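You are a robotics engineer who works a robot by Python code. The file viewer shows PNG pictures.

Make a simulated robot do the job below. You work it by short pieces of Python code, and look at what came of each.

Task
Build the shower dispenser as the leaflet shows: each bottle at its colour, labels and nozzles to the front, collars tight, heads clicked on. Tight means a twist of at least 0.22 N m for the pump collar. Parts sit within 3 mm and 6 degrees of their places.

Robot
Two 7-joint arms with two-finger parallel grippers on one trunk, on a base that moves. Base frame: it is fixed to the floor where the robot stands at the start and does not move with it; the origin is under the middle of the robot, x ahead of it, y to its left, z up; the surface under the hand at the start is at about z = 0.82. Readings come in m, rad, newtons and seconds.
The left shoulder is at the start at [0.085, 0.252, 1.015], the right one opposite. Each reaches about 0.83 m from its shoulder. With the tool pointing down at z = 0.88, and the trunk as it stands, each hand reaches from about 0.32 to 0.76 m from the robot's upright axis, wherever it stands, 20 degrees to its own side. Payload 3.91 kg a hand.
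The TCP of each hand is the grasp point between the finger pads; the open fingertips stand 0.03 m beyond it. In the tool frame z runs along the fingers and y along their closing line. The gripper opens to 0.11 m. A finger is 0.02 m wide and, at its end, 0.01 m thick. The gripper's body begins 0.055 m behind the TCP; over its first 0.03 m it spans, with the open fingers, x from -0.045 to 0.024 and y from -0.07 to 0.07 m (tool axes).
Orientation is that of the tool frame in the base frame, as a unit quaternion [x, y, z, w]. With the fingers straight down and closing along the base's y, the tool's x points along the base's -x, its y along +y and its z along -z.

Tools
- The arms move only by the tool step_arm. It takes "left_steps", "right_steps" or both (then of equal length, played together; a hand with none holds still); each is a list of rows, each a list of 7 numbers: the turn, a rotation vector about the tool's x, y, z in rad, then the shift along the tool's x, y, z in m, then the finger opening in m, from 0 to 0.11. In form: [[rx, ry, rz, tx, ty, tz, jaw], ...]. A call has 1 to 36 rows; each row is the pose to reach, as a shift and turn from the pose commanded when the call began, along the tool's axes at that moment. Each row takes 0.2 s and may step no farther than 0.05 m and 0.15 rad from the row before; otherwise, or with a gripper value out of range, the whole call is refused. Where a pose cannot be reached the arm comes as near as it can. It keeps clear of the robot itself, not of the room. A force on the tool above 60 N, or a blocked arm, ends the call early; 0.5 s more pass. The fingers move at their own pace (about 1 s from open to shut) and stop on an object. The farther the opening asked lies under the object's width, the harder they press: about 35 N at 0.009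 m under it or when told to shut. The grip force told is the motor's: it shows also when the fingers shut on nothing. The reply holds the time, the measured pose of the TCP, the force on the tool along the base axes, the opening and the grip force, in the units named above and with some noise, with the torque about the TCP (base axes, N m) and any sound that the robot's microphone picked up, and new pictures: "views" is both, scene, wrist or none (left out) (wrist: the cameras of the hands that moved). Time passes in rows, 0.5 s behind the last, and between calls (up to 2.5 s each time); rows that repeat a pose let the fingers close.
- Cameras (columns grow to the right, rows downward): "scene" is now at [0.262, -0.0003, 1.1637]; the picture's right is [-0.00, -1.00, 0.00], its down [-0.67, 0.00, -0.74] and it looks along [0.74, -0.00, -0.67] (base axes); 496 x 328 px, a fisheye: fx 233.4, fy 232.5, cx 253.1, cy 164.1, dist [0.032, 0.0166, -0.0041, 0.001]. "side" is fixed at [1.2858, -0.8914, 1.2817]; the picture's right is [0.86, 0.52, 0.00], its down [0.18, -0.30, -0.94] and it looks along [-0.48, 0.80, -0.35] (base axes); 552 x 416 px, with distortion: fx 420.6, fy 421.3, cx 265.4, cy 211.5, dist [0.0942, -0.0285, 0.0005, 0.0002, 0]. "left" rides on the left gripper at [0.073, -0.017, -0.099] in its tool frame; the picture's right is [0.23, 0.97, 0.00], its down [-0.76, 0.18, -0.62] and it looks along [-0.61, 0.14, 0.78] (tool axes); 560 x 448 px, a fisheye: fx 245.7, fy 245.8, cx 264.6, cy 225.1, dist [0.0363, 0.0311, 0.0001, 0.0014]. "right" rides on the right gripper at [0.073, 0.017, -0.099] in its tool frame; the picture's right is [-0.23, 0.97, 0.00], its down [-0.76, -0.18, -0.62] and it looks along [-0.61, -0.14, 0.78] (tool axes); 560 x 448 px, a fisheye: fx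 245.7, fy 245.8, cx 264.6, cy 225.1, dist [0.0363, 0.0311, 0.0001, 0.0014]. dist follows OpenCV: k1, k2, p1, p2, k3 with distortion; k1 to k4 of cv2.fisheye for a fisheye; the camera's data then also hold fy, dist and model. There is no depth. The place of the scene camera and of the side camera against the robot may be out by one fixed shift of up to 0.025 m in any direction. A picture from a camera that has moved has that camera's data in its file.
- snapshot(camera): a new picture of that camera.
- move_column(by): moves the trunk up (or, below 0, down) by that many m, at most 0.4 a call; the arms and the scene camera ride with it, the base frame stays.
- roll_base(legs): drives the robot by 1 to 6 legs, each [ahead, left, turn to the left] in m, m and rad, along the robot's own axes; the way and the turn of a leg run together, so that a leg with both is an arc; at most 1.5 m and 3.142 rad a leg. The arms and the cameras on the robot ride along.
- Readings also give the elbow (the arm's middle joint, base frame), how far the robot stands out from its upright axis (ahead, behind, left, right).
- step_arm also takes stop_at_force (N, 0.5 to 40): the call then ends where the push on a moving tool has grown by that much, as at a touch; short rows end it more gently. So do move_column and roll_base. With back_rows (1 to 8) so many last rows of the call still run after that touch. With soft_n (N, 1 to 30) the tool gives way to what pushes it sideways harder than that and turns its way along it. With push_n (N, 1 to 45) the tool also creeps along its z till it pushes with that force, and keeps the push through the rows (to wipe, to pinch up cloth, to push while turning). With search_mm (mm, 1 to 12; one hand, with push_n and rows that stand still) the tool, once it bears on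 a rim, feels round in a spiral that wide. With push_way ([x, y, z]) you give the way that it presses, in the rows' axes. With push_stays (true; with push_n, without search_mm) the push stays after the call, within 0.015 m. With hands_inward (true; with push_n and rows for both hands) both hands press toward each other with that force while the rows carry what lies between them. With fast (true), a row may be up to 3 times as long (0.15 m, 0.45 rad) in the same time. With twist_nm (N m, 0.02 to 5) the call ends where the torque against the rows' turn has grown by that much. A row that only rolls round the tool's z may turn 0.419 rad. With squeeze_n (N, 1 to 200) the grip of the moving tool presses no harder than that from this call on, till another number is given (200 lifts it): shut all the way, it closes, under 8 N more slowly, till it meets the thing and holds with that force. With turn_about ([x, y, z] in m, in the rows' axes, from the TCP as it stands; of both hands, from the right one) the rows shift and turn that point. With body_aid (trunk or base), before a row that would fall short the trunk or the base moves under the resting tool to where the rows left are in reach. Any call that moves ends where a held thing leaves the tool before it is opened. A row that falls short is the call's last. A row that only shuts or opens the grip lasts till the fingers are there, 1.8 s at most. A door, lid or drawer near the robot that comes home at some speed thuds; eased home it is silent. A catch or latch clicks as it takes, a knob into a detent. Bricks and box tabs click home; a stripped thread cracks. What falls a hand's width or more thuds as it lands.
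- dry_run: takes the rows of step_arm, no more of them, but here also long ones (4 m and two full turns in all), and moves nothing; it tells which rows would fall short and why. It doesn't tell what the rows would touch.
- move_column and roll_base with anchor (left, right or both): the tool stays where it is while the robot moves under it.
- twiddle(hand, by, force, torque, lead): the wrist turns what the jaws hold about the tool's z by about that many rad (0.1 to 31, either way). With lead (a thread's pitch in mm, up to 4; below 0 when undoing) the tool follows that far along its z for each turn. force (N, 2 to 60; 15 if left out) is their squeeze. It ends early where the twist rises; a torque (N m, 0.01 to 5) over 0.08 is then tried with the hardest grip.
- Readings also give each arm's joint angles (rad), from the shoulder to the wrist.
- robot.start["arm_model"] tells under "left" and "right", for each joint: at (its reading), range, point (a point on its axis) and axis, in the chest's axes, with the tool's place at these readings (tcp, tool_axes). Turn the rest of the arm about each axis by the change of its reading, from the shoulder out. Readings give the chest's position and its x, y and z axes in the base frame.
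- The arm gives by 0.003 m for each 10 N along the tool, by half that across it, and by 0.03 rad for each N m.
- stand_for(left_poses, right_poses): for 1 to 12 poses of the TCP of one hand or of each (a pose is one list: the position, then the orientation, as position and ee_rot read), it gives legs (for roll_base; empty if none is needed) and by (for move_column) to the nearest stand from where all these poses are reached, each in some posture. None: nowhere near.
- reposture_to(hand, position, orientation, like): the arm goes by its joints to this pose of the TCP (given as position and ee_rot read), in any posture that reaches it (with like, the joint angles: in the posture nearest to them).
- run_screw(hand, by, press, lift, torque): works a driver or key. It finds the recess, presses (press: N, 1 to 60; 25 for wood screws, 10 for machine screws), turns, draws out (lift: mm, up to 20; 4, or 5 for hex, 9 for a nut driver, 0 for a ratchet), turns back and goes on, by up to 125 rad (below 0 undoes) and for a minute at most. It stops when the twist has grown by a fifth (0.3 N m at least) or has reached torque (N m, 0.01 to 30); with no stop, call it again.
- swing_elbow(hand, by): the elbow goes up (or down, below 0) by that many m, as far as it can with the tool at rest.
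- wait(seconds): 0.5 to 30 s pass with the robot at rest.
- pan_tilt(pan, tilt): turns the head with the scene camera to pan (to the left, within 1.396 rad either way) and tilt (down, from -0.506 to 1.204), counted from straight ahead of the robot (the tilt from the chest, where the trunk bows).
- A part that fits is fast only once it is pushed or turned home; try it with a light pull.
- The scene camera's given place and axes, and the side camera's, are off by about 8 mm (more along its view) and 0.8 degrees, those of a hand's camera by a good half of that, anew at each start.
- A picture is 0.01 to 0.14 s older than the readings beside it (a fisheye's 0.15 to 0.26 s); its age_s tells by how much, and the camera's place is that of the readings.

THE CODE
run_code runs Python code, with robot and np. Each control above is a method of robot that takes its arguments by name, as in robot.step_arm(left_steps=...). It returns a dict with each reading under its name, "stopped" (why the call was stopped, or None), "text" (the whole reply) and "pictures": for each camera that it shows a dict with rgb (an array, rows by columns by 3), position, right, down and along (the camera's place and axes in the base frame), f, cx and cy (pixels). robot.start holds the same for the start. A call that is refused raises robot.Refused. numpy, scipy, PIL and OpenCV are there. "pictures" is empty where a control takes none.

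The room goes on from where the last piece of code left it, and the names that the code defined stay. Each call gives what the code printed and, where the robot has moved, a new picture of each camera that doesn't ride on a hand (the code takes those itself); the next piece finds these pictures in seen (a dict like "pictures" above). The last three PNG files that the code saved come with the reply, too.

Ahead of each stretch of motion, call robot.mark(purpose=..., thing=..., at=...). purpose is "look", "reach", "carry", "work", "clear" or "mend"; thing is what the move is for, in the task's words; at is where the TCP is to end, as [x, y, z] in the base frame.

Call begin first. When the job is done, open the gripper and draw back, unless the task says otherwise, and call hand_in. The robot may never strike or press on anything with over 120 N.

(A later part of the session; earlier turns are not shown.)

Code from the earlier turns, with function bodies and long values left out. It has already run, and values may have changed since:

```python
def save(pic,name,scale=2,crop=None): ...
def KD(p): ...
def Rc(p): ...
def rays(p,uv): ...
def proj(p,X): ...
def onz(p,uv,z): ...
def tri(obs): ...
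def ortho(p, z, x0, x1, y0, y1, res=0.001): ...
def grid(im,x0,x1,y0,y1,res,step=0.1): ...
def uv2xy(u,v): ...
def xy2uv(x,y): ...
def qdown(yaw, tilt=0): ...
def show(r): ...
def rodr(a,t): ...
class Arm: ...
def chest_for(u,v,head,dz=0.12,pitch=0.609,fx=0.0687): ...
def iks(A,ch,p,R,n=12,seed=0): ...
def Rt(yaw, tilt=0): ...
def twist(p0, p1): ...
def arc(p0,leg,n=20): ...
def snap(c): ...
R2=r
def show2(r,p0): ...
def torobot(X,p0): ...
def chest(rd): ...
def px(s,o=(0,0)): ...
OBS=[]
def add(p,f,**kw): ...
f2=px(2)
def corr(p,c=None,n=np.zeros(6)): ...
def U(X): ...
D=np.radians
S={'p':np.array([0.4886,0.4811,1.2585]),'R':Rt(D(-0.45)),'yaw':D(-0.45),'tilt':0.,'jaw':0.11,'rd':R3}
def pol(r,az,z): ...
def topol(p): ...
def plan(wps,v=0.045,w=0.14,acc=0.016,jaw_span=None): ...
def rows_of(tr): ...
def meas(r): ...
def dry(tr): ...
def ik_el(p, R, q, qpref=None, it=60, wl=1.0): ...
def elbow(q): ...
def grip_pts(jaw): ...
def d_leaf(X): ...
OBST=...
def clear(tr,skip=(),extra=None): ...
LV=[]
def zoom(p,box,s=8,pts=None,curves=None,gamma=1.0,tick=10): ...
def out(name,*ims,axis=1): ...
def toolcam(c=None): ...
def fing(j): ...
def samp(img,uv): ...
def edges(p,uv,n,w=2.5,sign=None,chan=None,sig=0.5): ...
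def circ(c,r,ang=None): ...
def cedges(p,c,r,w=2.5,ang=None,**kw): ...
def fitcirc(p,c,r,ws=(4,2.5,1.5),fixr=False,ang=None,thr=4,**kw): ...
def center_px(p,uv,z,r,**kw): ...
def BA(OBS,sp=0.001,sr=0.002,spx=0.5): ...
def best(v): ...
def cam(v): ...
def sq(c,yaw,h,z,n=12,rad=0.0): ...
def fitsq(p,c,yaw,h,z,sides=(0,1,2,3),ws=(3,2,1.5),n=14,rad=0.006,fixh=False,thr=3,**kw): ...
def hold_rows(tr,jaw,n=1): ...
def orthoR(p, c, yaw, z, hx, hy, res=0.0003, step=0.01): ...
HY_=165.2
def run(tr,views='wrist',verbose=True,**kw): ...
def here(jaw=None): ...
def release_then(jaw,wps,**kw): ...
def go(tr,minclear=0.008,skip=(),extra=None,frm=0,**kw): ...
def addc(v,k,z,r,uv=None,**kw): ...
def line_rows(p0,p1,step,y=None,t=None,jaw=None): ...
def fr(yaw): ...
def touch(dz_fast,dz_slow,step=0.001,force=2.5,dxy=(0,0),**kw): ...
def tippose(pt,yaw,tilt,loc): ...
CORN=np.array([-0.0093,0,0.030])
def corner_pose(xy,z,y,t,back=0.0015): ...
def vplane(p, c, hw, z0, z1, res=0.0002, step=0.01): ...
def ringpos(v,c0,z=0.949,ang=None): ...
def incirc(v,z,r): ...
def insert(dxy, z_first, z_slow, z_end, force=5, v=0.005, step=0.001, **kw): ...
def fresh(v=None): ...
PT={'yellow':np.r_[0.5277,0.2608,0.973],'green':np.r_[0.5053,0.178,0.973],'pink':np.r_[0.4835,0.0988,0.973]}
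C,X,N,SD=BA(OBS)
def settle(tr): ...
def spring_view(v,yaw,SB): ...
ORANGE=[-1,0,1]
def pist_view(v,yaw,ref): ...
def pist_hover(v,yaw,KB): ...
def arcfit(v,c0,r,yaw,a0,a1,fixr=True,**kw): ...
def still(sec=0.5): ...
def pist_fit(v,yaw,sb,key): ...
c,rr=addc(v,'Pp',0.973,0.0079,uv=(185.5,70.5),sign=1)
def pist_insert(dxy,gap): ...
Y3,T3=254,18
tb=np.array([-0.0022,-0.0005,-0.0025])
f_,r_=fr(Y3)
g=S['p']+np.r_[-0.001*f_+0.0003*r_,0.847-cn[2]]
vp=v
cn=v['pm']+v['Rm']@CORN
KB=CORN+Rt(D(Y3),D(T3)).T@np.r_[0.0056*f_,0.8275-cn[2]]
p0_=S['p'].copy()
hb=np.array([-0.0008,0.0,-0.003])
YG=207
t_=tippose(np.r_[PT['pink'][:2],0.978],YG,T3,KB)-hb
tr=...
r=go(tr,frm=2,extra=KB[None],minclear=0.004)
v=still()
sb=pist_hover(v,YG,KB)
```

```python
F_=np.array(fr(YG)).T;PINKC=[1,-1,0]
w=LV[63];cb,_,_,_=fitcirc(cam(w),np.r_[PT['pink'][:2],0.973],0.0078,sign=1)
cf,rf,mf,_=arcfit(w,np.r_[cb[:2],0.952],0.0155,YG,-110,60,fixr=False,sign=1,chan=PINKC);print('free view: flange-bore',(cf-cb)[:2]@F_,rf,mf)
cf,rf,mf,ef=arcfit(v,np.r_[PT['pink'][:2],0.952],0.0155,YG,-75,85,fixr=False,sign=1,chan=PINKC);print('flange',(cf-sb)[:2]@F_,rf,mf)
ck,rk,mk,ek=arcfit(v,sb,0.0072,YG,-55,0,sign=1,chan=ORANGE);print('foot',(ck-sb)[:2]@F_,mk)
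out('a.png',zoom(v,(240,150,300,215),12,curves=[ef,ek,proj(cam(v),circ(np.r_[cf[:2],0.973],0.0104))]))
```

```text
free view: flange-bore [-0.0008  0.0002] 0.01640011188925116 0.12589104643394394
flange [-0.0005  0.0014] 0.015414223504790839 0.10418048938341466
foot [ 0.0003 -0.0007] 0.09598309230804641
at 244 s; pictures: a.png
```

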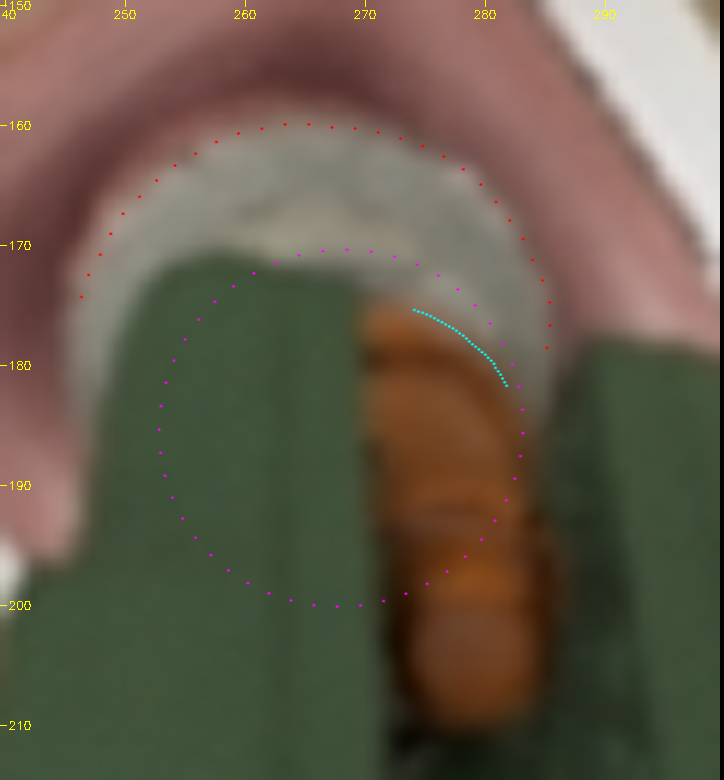

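```python
f_,r_=fr(YG)
r=pist_insert(-0.0009*f_+0.0013*r_,0.0037);v=LV[-1];sb=v['pm']+v['Rm']@KB;print(sb)
out('a.png',zoom(v,(245,155,300,225),8),zoom(snap('scene'),(300,170,335,215),12),zoom(snap('side'),(193,138,220,170),16))
out('b.png',*[vplane(cam(LV[i]),X[k],0.026,0.815,0.885,0.00012) for i,k in((60,'c2'),(66,'c2'),(66,'c3'),(55,'c1'))])
```

```text
t 247.4 pos [0.4904 0.1    1.0096] d mm [-1.1 -0.5 -2.5] dr mrad [ 3.4  6.  -1.3] spread [0.5 1.  0.6]
  q [1.831, 1.37, -1.14, 1.922, -1.803, 1.616, 0.99] elbow [0.8172, -0.0068, 1.1222] chest z 1.1384
  F [0.4, -0.1, -0.2] T [0.03, -0.02, 0.0] jaw 0.0092 21.9 stopped: stopped in row 13 (left hand): the force on the tool changed by as much as was asked; the commanded pose now lies on the row's line, as far along as the tool got  view 70
[0.4847 0.0975 0.9589]
at 247 s; pictures: scene, side, a.png, b.png
```

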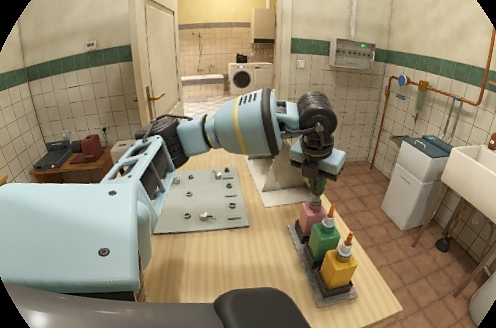

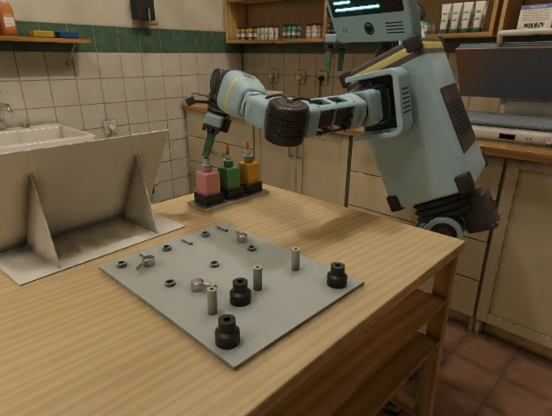

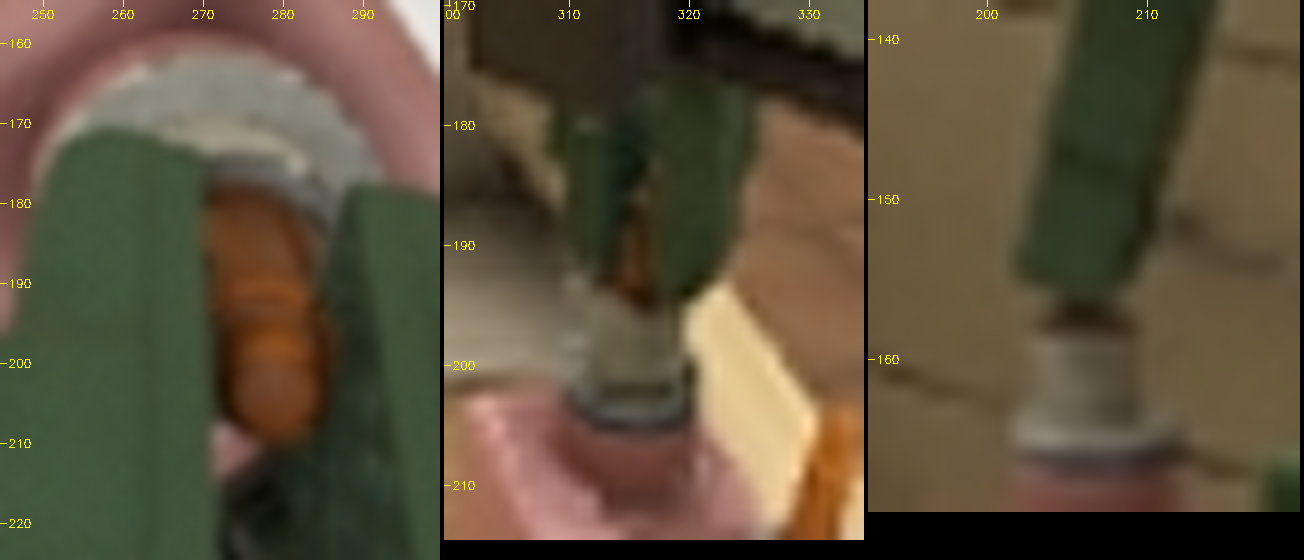

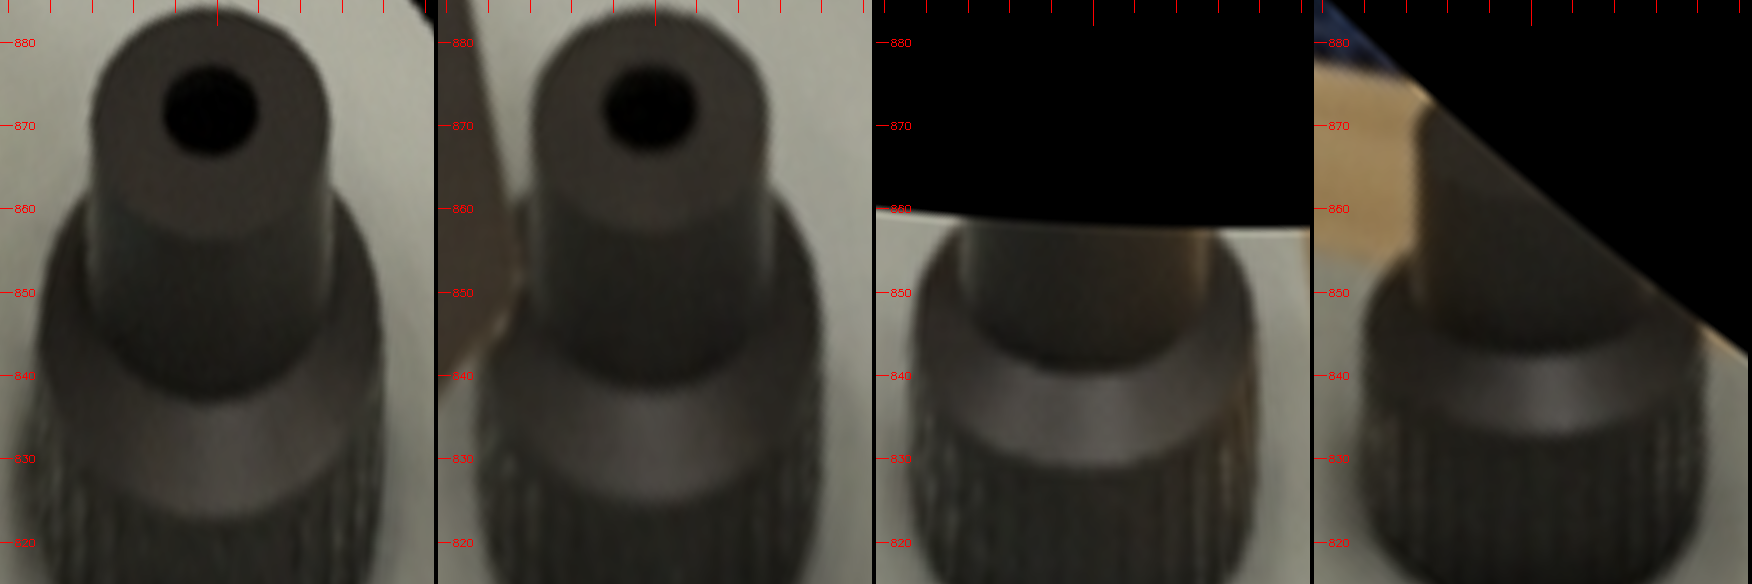

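```python
PT['pink'][:2]=(PT['pink'][:2]+sb[:2])/2
OBST['Pp']=(PT['pink'],0.016,1.003)
C,X,N,SD=BA(OBS);CAL=C;print(C['left'])
p0_=S['p'].copy();tb=np.array([-0.0022,-0.0012,-0.003]);YC=292;g=np.r_[X['c1'][:2],0.91]-tb
tr=release_then(0.03,[(p0_+[0,0,0.04],YG,T3,0.032),(pol(0.44,224,1.055),228,12,0.04),(pol(0.44,258,1.01),266,2,0.052),(g+[-0.015,0.003,0.04],YC,0,0.056),(g,YC,0,0.056)])
robot.mark(purpose="reach",thing="pump collar",at=[*map(float,X['c1'][:2]),0.862])
r=go(tr,frm=4);v=still();save(v,'l.png',2)
c,rr=addc(v,'c1',0.871,0.0056,sign=1);print((c-v['pm'])[:2]@np.array(fr(YC)).T)
pc=cam(v);out('a.png',orthoR(pc,v['pm'],YC,0.871,0.03,0.03,0.00012,0.005),orthoR(pc,v['pm'],YC,0.828,0.03,0.03,0.00012,0.005),zoom(snap('scene'),(300,175,370,275),5),zoom(snap('side'),(195,135,260,175),8))
```

```text
rms px 0.4997603055747854 max 3.84757001317476 finger [ 0.0003  0.0011 -0.0005] res [ 0.3 -0.2  0.2  0.1 -0.  -1.  -0.3  0.6  0.5  0.   0.3 -0.2 -0.1 -1.  -0.2  0.2 -0.2  0.1  0.1  1. ]
[-0.0051 -0.0017  0.0061 -0.0061 -0.008   0.0079 -0.      0.      0.    ]
20 rows; every row is in reach {'c1': (0.013, 15), 'Pp': (0.045, 0), 'tray': (0.057, 15), 'post1': (0.057, 14), 'leaf': (0.08, 1)}
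t 255.2 pos [ 1.0229 -0.157   0.9077] d mm [-1.6 -1.  -5.3] dr mrad [ 1.5  1.9 -4.5] spread [0.3 0.4 0.9]
  q [0.579, 2.265, -1.932, 1.618, 0.286, 0.679, -0.07] elbow [0.937, 0.0383, 1.3206] chest z 1.1379
  F [0.4, 0.9, -0.2] T [0.01, 0.02, 0.01] jaw 0.0552 0.0 stopped: None  view 71
settle: px [0.1684 0.625 ] mm [-0.4 -0.2  0.3] t 255.7 F [0.4, -0.03, 0.34]
c1 [275.98 184.18] [ 1.0215 -0.1569  0.871 ] r 0.0058 res 0.06 48
[-0.0007 -0.0009]
at 256 s; pictures: scene, side, l.png, a.png
```

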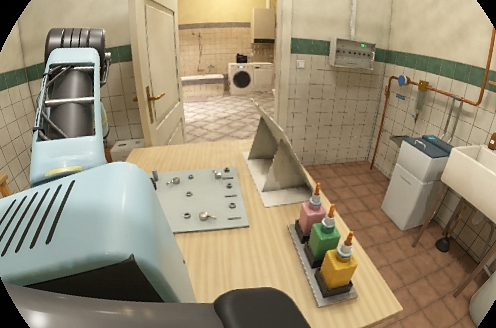

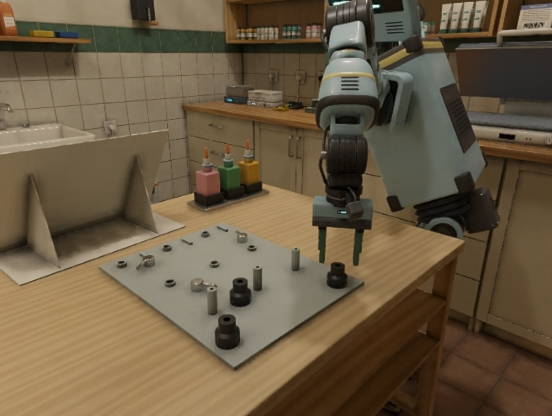

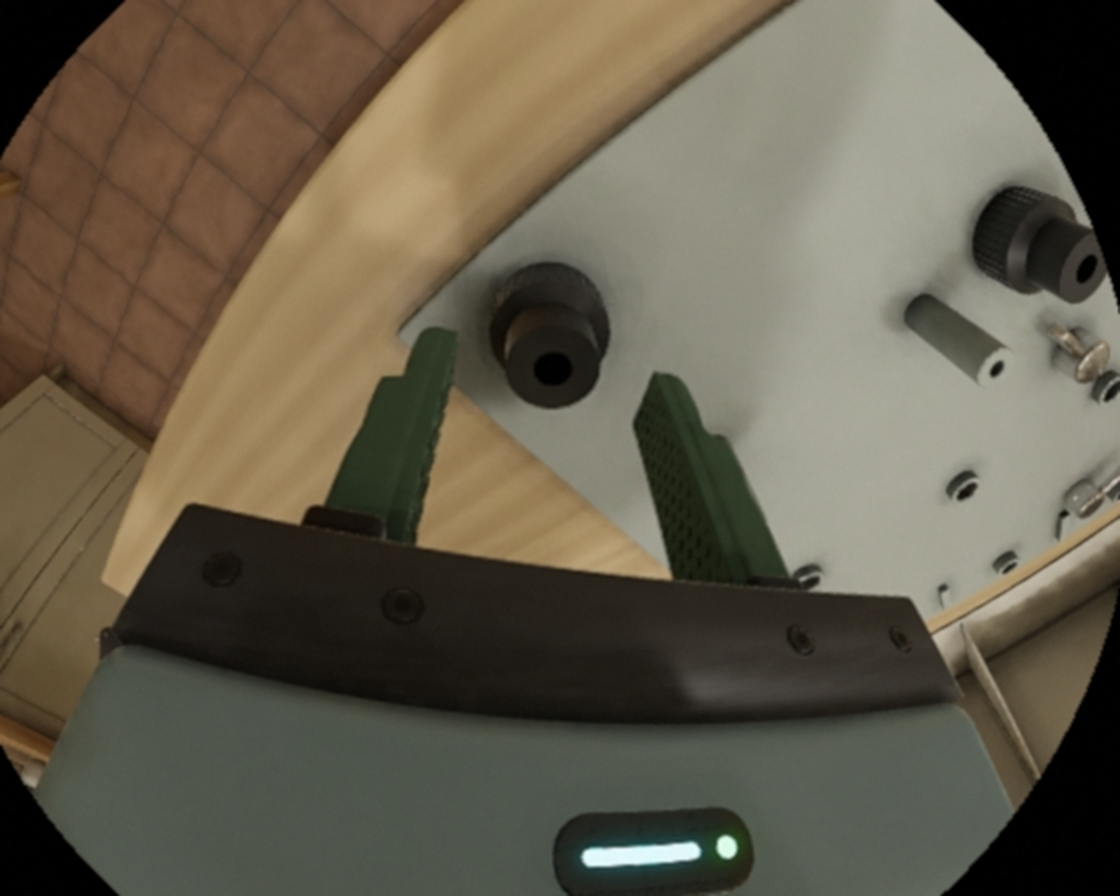

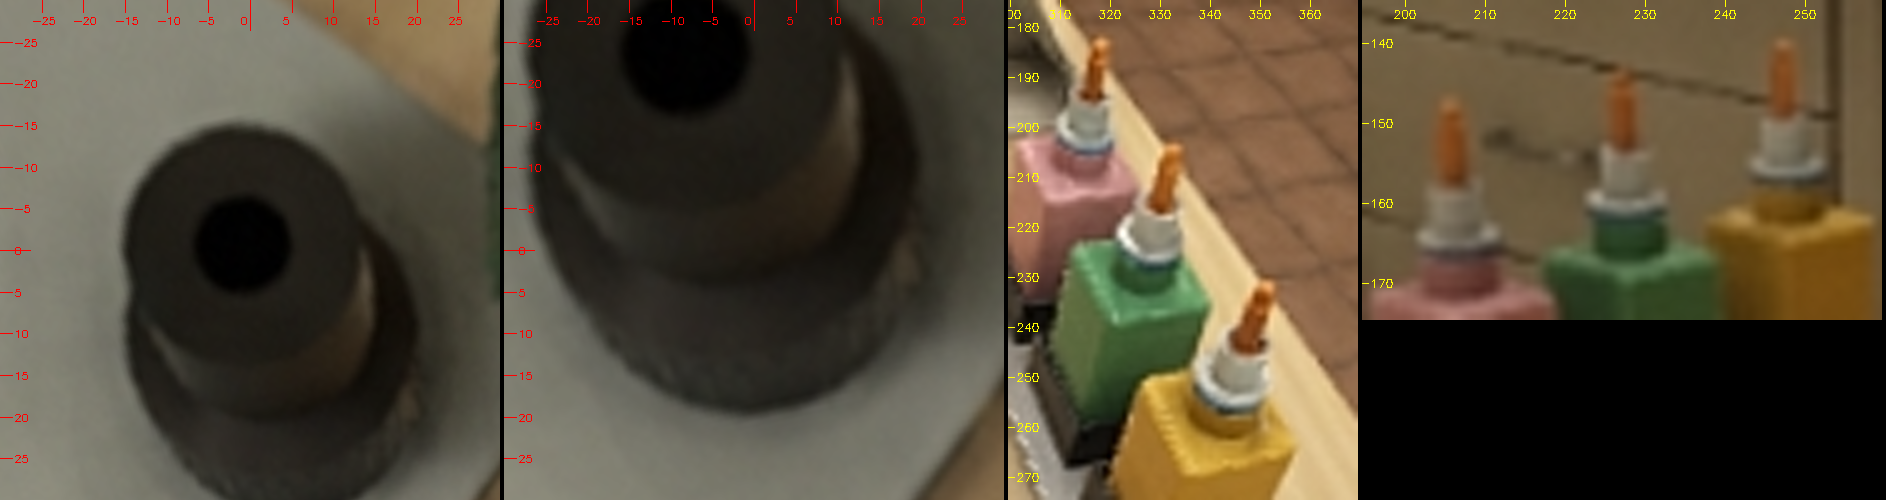

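```python
g=S['p']+np.r_[(c-v['pm'])[:2],0.862-v['pm'][2]]
tr=plan([(g,YC,0,0.056)],v=0.018,acc=0.012);tr=hold_rows(hold_rows(tr,0.056),0.0,2)
r=go(tr,skip=['c1'],squeeze_n=25);v=LV[-1];vp=v;zpick=v['pm'][2]
assert 0.038<r['left_gripper_width']<0.043
del OBST['c1'];CB=np.array([0,0,zpick-0.8275]);COL=CB+circ([0,0,0],0.0205)[::6]
p0_=S['p'].copy();hb=np.array([-0.0005,0.0003,-0.0035]);t_=np.r_[PT['yellow'][:2],1.009+CB[2]]-hb
tr=plan([(p0_+[0,0,0.04],YC,0,0),(pol(0.42,266,0.98),YC,0,0),(pol(0.35,235,1.04),YC,0,0),(pol(0.345,203,1.058),YC,0,0),(t_+[0,0,0.008],YC,0,0),(t_,YC,0,0)])
robot.mark(purpose="carry",thing="pump collar",at=[*map(float,PT['yellow'][:2]),0.975])
r=go(tr,frm=2,extra=COL,minclear=0.004);v=still();save(v,'l.png',2);print(r.get("left joints allow a turn about the tool's z of"))
def col_hover(v,yaw,CB,key):
    pc=cam(v);F_=np.array(fr(yaw)).T;sb=v['pm']+v['Rm']@CB
    ch,rh,mh,eh=fitcirc(pc,sb+[0,0,0.0435],0.0057,sign=1,thr=2);print('hole',(ch-sb)[:2]@F_,rh,mh)
    cs,rs,ms,es=arcfit(v,sb,0.0205,yaw,-45,45,sign=1);print('skirt',(cs-sb)[:2]@F_,ms)
    print('map',(PT[key]-sb)[:2]@F_)
    out('a.png',zoom(v,(230,120,320,250),7,curves=[eh,es,proj(pc,circ(np.r_[PT[key][:2],0.952],0.0155)),proj(pc,circ(np.r_[PT[key][:2],0.929],0.0153)),proj(pc,sq(PT[key],HY_,0.0268,0.926))],gamma=0.7),zoom(snap('scene'),tuple(proj(corr(snap('scene')),PT[key])[0][[0,1,0,1]]+[-22,-45,28,20]),10),zoom(snap('side'),tuple(proj(corr(snap('side')),PT[key])[0][[0,1,0,1]]+[-15,-30,15,16]),14))
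    return sb,ch,cs
sb,ch,cs=col_hover(v,YC,CB,'yellow')
```

```text
8 rows; every row is in reach {'tray': (0.011, 4), 'post1': (0.045, 7), 'post2': (0.094, 7), 'c2': (0.126, 7), 'z2': (0.185, 7)}
t 258.3 pos [ 1.0223 -0.1575  0.8624] d mm [-1.2 -1.8 -4.6] dr mrad [-1.1  2.  -3.7] spread [0.4 0.9 0.5]
  q [0.625, 2.168, -1.951, 1.593, 0.305, 0.599, -0.08] elbow [0.9411, 0.0239, 1.2908] chest z 1.1379
  F [-0.6, -0.3, -0.3] T [-0.02, 0.0, 0.04] jaw 0.0392 20.9 stopped: None {'left_mean force': [-0.11, 0.17, 0.06]} view 73
21 rows; every row is in reach {'Py': (0.01, 18), 'Pg': (0.041, 15), 'post1': (0.042, 1), 'tray': (0.07, 0), 'yellow': (0.081, 18)}
t 263.9 pos [0.5269 0.2596 1.0428] d mm [-1.3 -0.9 -4.6] dr mrad [ 0.6  0.  -4. ] spread [0.3 0.4 0.4]
  q [-0.003, 2.403, 0.442, 1.984, -0.942, 1.145, 2.621] elbow [0.768, 0.1005, 1.3427] chest z 1.1385
  F [0.2, -1.1, -0.5] T [0.02, 0.03, -0.02] jaw 0.0392 20.9 stopped: None  view 74
settle: px [0.629  0.3235] mm [-0.1 -0.1 -0.1] t 264.4 F [0.13, 0.37, -0.36]
[5.76, -0.524]
hole [-0.0005 -0.    ] 0.005855547205183778 0.1046683404218168
skirt [-0.0005  0.0005] 0.1954220143773855
map [-0.0009  0.0014]
at 264 s; pictures: scene, side, l.png, a.png
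```

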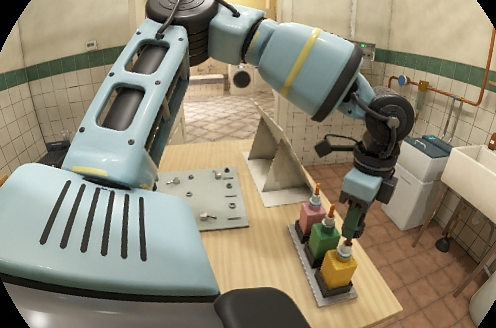

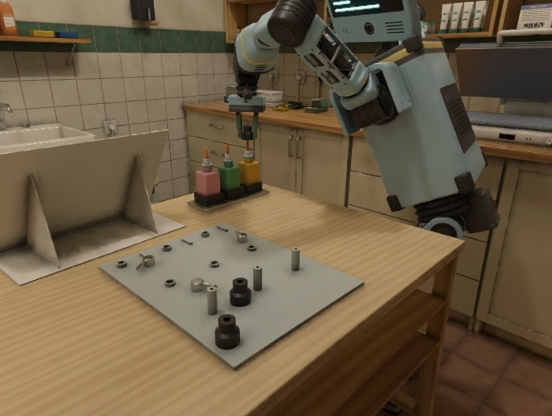

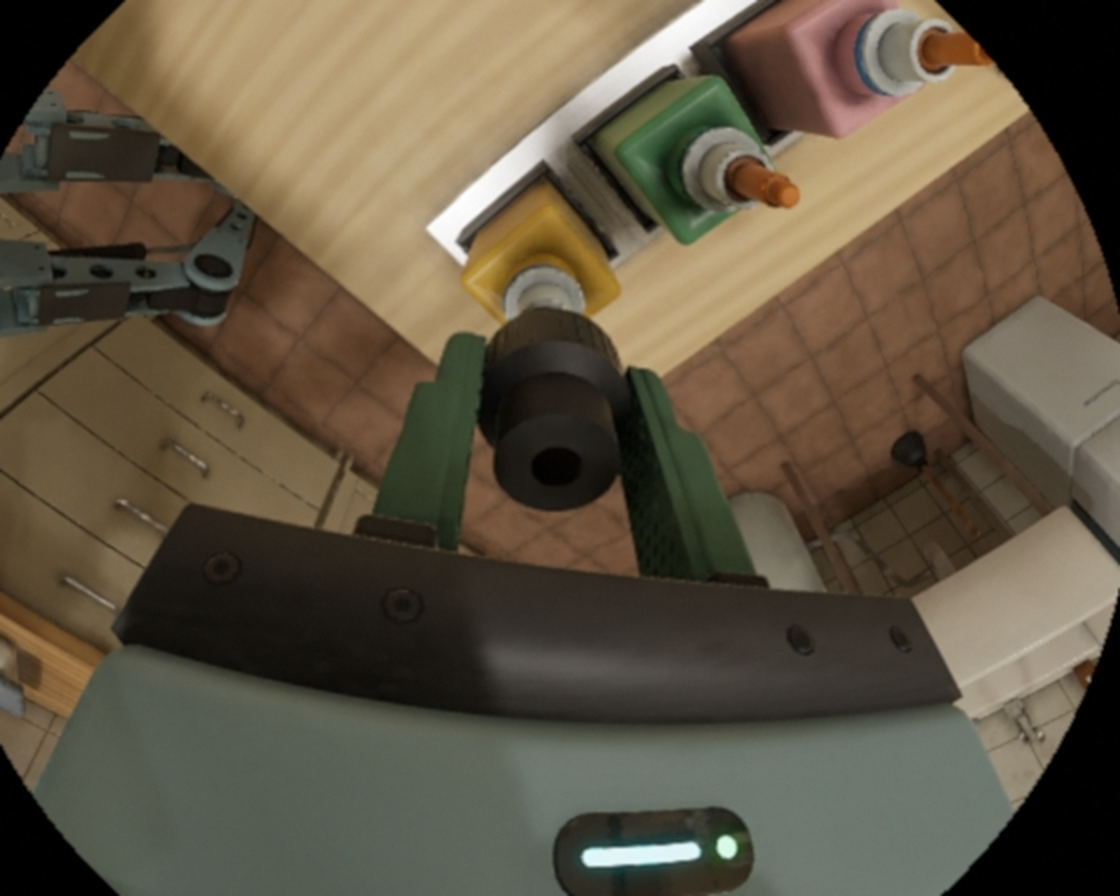

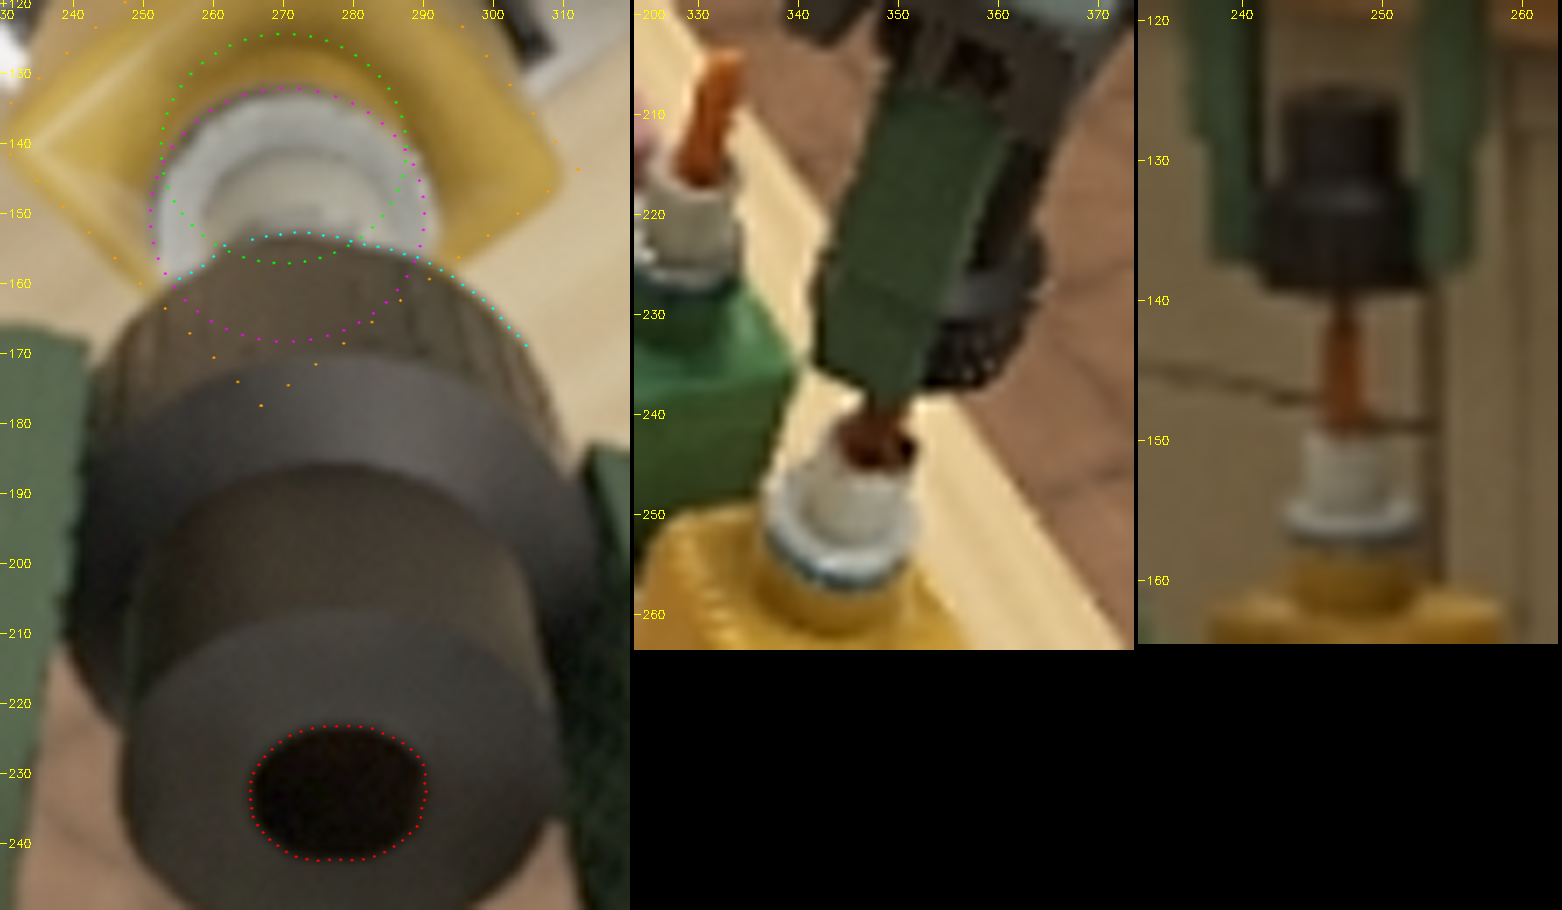

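```python
import inspect
sb,ch,cs=col_hover(LV[-1],292,CB,'yellow')
```

```text
hole [-0.0005 -0.    ] 0.005855547205183778 0.1046683404218168
skirt [-0.0005  0.0005] 0.1954220143773855
map [-0.0009  0.0014]
at 264 s; pictures: a.png
```

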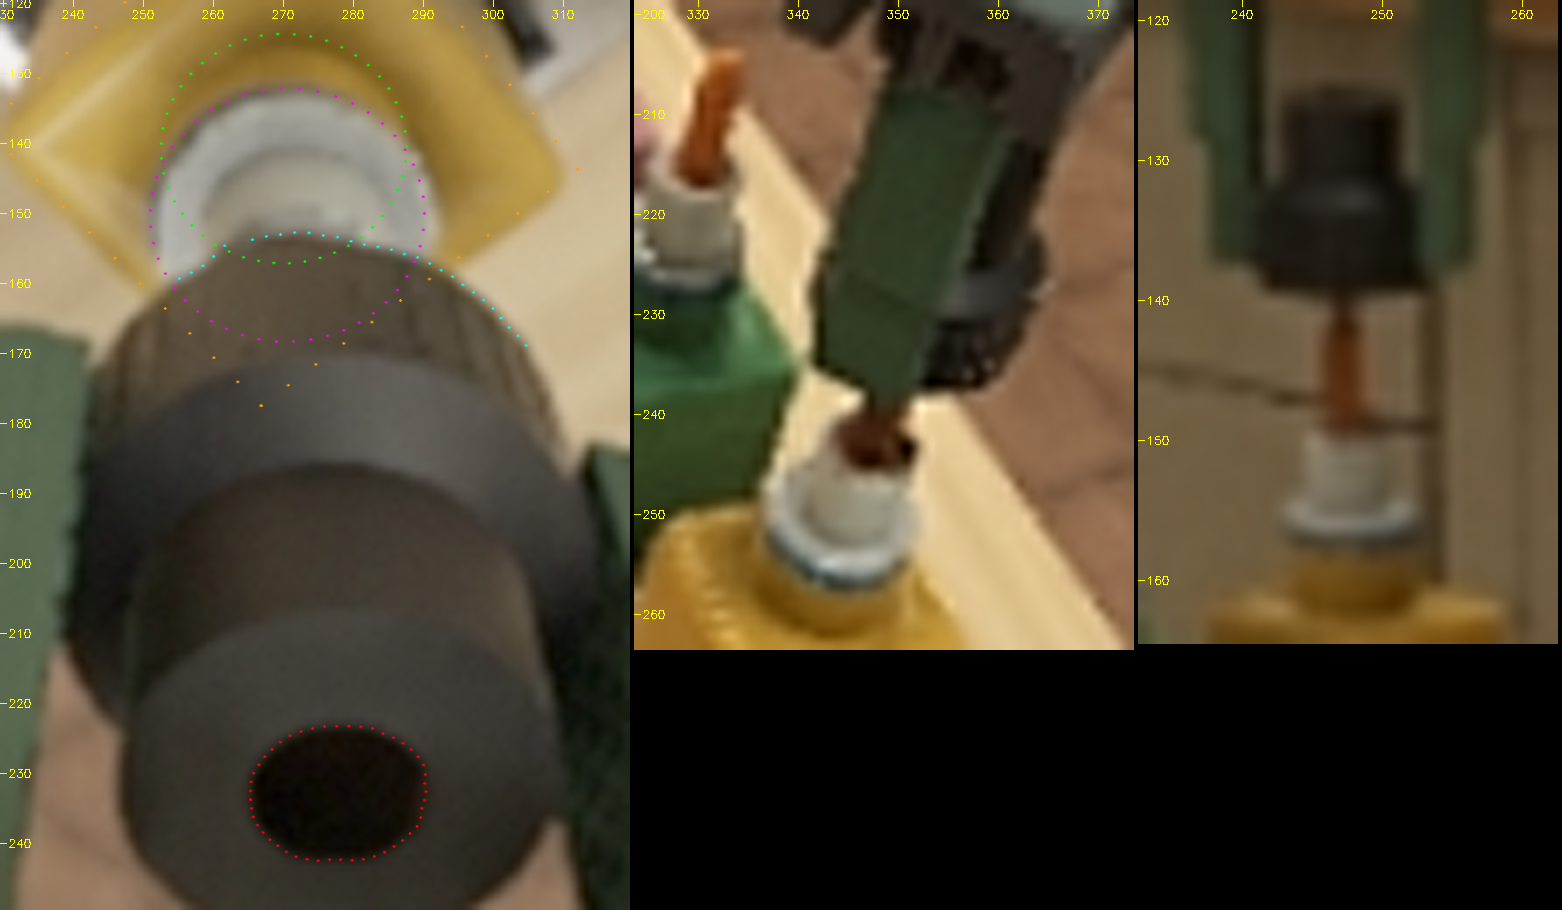

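```python
F_=np.array(fr(292)).T
dxy=F_@np.array([-0.0009,0.0003])
robot.mark(purpose='carry',thing='pump collar',at=[0.5268,0.2603,0.976])
r=insert(dxy,1.028,0.999,0.968,force=6,step=0.0015)
print(r['text'][:900])
print('zb',S['pm'][2]-CB[2])
v=LV[-1]
out('a.png',zoom(v,(200,110,350,280),5,gamma=0.7),zoom(snap('scene'),(322,205,372,272),10),zoom(snap('side'),(232,135,262,175),16))
```

```text
t 270.6 pos [0.5281 0.2608 0.9765] d mm [-0.1 -0.7  3.8] dr mrad [-0.7  0.1 -4.8] spread [0.3 0.2 0.4]
  q [-0.136, 2.407, 0.407, 2.033, -1.066, 0.99, 2.697] elbow [0.7412, 0.0997, 1.3239] chest z 1.1389
  F [-0.7, 0.3, 0.7] T [-0.01, 0.04, -0.02] jaw 0.0392 21.2 stopped: stopped in row 28 (left hand): the force on the tool changed by as much as was asked; the commanded pose now lies on the row's line, as far along as the tool got  view 76
time: 270.6
left_position: [0.5281, 0.2611, 0.977]
left_ee_rot: [0.827, -0.562, 0.0, 0.0]
left_ft_force: [-0.7, 0.3, 0.7]
left_wrist_torque: [-0.01, 0.04, -0.02]
left_gripper_width: 0.0392
left_gripper_force: 21.2
left_joint angles: [-0.136, 2.407, 0.407, 2.033, -1.066, 0.99, 2.697]
left_elbow: [0.7412, 0.0997, 1.3239]
right_position: [0.6004, 0.7765, 1.2256]
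right_ee_rot: [1.0, -0.004, -0.002, 0.0]
right_ft_force: [0.0, 0.1, 0.6]
right_wrist_torque: [0.01, 0.04, 0.02]
right_gripper_width: 0.11
right_gripper_force: 0.0
right_joint angles: [0.131, 2.478, 0.93, 1.88, -0.668, 1.592, -2.232]
right_elbow: [0.8081, 1.0074, 1.3847]
left joints allow a turn about the tool's z of: [5.76, -0.349]
trunk travel left (down, up): [-0.393, 0.121]
robot x, y, heading: [0.9809, 0.5663, 3.138]
stands out: [0.508, 0.293, 0.546, 0.516]
chest position: [0.9308, 0.565, 1.1389]
chest axes: [[-0.8885, 0.0075, -
zb 0.9416409725642282
at 271 s; pictures: scene, side, a.png
```

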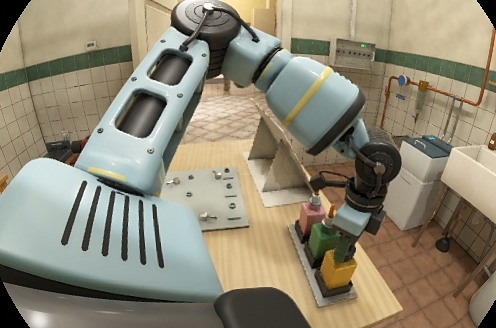

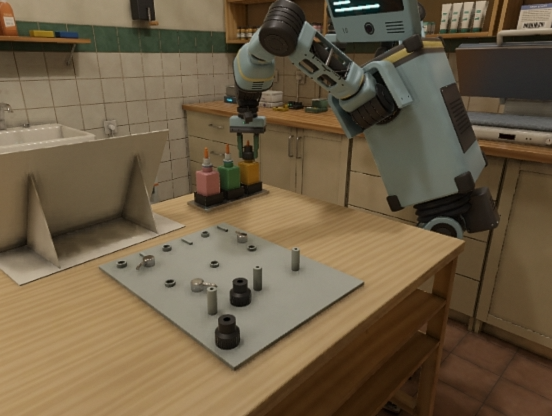

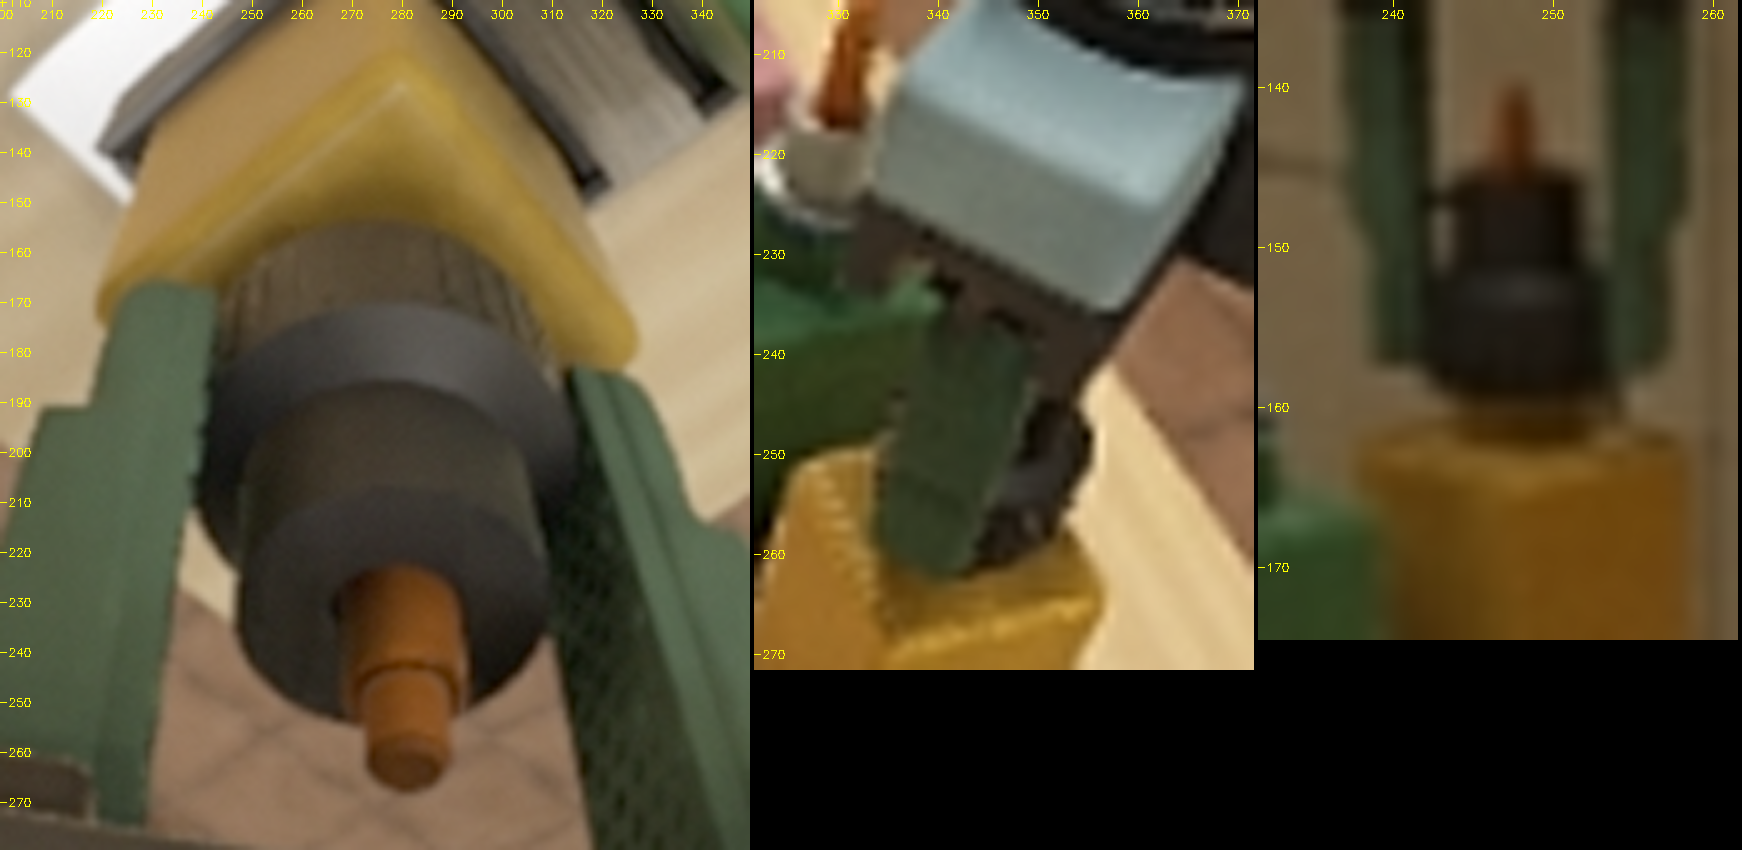

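```python
def yaw_of(Rm,near):
    y=np.arctan2(Rm[1,0],Rm[0,0]);return y+2*np.pi*np.round((near-y)/(2*np.pi))
print(np.degrees(yaw_of(S['Rm'],S['yaw'])))
def roll(ang,step=0.35,jaw=0.0,ramp=(0.5,),end=(0.5,),views='wrist',dz=0.0,**kw):
    n=int(np.ceil((abs(ang)/step)-sum(ramp)-sum(end)));w=np.r_[ramp,np.ones(max(n,0)),end];a=np.cumsum(w)/w.sum()
    rows=[[0,0,float(x*ang),0,0,float(x*dz),jaw] for x in a]
    d=robot.dry_run(left_steps=rows)['text'];print(len(rows),d);assert 'every row' in d
    q0=S['rd']['left_joint angles'][6];z0=S['pm'][2]
    r=robot.step_arm(left_steps=rows,views=views,**kw);return sync(r,q0,z0,jaw)
def sync(r,q0,z0,jaw):
    ps,Rs=meas(r);pm=ps.mean(0);Rm=Rs.mean().as_matrix();dq=r['left_joint angles'][6]-q0
    y=yaw_of(Rm,S['yaw']+dq);dy=y-S['yaw']
    S.update(yaw=y,R=Rt(y,S['tilt']),p=pm-S['bias'],pm=pm,Rm=Rm,jaw=jaw,rd=r)
    if 'left' in r['pictures']:
        v=r['pictures']['left'];v['name']='left';v['pm']=pm;v['Rm']=Rm;v['jaw']=r['left_gripper_width'];v['cmd']=S['p'].copy();LV.append(v)
    print('t',r['time'],'pos',pm,'yaw %.1f'%np.degrees(y),'turned %.2f'%-dy,'dz mm %.2f'%((pm[2]-z0)*1e3),'q',r['left_joint angles'])
    print('  F',r['left_ft_force'],'T',r['left_wrist_torque'],'jaw',r['left_gripper_width'],r['left_gripper_force'],'stopped:',r['stopped'])
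    print({k:v for k,v in r.items() if k not in R2 and not k.startswith('right')})
    return r
SC0=snap('scene');SD0=snap('side')
robot.mark(purpose='work',thing='pump collar',at=[0.528,0.2608,0.973])
r=roll(5.55,step=0.33,push_n=4,twist_nm=0.15,squeeze_n=14)
v=LV[-1]
out('a.png',zoom(v,(200,110,350,280),5,gamma=0.7),zoom(snap('scene'),(300,205,372,312),8),zoom(snap('side'),(232,135,262,175),16))
```

```text
291.7273842030812
18 every row is in reach
t 274.9 pos [0.5282 0.2618 0.9749] yaw -26.3 turned 5.56 dz mm -1.59 q [-0.419, 2.15, 0.84, 2.035, -1.311, 1.293, -2.717]
  F [0.2, 1.7, 2.5] T [0.11, -0.05, 0.03] jaw 0.0393 14.4 stopped: None
{"left joints allow a turn about the tool's z of": [0.175, -5.934], 'stops so far': 1}
at 275 s; pictures: scene, side, a.png
```

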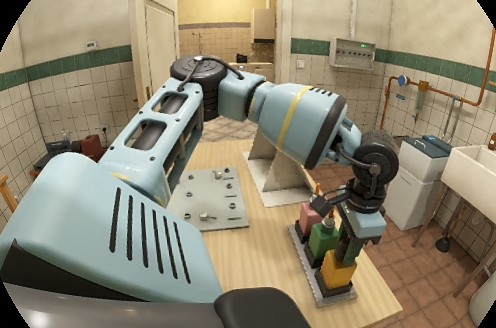

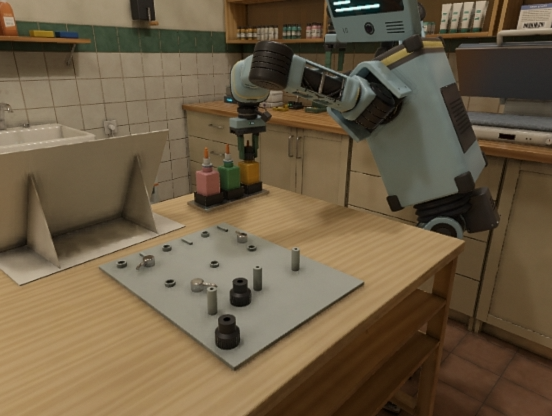

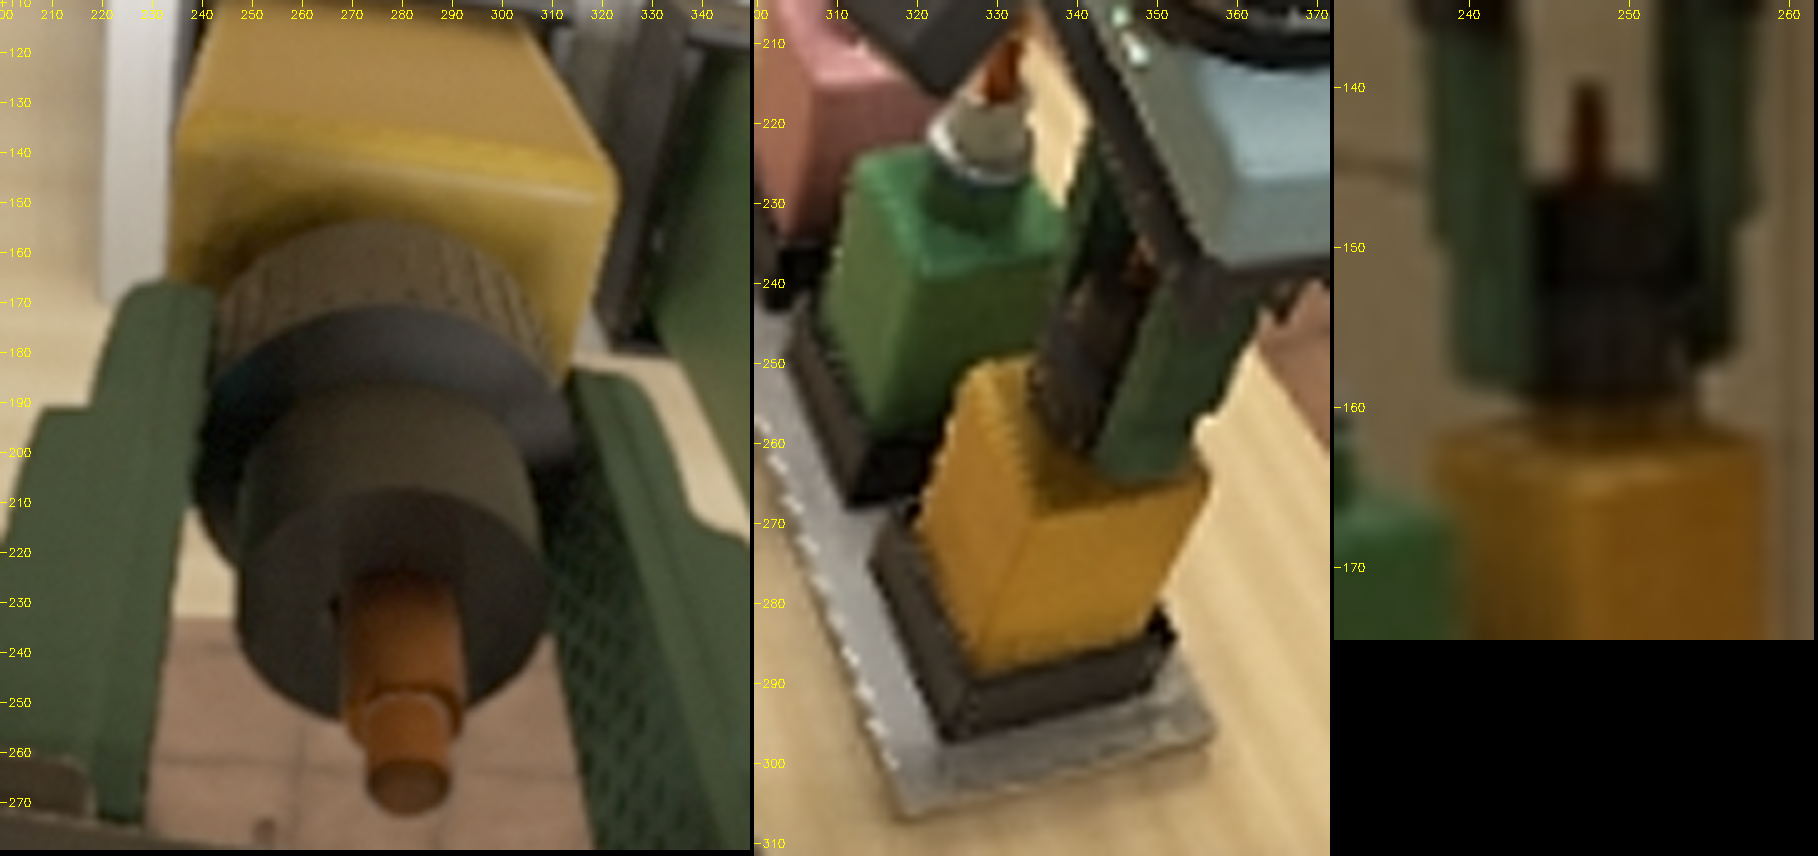

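```python
def tipz(v,show=False):
    """tool z of the piston tip's top face, from the near rim of the orange blob"""
    im=v['rgb'].astype(float);m=(im[...,0]>1.7*im[...,2]+8)&(im[...,0]>1.35*im[...,1])
    return m
def back(ang,jaw=0.049,dp=(0,0,0),shut=True,**kw):
    w=np.r_[0.6,np.ones(int(np.ceil(abs(ang)/0.415-1.2))),0.6];a=np.cumsum(w)/w.sum();t=S['R'].T@np.array(dp,float)
    rows=[[0,0,0,0,0,0,jaw]]+[[0,0,float(-x*ang),*map(float,t*x),jaw] for x in a]
    if shut: rows+=[rows[-1][:6]+[0.0]]
    d=robot.dry_run(left_steps=rows)['text'];print(len(rows),d);assert 'every row' in d
    q0=S['rd']['left_joint angles'][6];z0=S['pm'][2]
    r=robot.step_arm(left_steps=rows,views='wrist',**kw);return sync(r,q0,z0,0.0 if shut else jaw)
# height of the piston tip in the tool, from the two last pictures
for k,uv in ((-2,(281.2,261.8)),(-1,(281.0,266.6))):
    v=LV[k];pc=cam(v);zs=np.linspace(-0.035,-0.01,251);P=v['pm']+np.array([v['Rm']@np.array([-0.0005,0,z]) for z in zs]);e=np.abs(proj(pc,P)[:,1]-uv[1]);print('tip tool z',zs[e.argmin()],'world',P[e.argmin()])
r=back(5.6)
r=roll(5.6,step=0.33,push_n=4,twist_nm=0.15)
v=LV[-1]
out('a.png',zoom(LV[-2],(230,140,330,300),5,gamma=0.7),zoom(v,(230,140,330,300),5,gamma=0.7),zoom(snap('side'),(232,135,262,175),16))
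```

```text
tip tool z -0.026300000000000004 world [0.5279 0.2613 1.0028]
tip tool z -0.028800000000000003 world [0.5278 0.2619 1.0037]
17 every row is in reach
t 280.1 pos [0.5282 0.2623 0.9738] yaw 294.7 turned -5.60 dz mm -1.10 q [-0.141, 2.393, 0.419, 2.037, -1.086, 0.997, 2.759]
  F [-0.2, 1.0, 3.3] T [0.08, -0.01, 0.05] jaw 0.0388 13.5 stopped: None
{"left joints allow a turn about the tool's z of": [5.934, -0.349], 'stops so far': 1}
18 every row is in reach
t 284.5 pos [0.5283 0.2626 0.9721] yaw -26.2 turned 5.60 dz mm -1.76 q [-0.421, 2.15, 0.841, 2.035, -1.314, 1.293, -2.714]
  F [1.0, 0.3, 2.3] T [-0.03, -0.01, 0.0] jaw 0.0387 13.8 stopped: None
{"left joints allow a turn about the tool's z of": [0.175, -5.934], 'stops so far': 1}
at 285 s; pictures: scene, side, a.png
```

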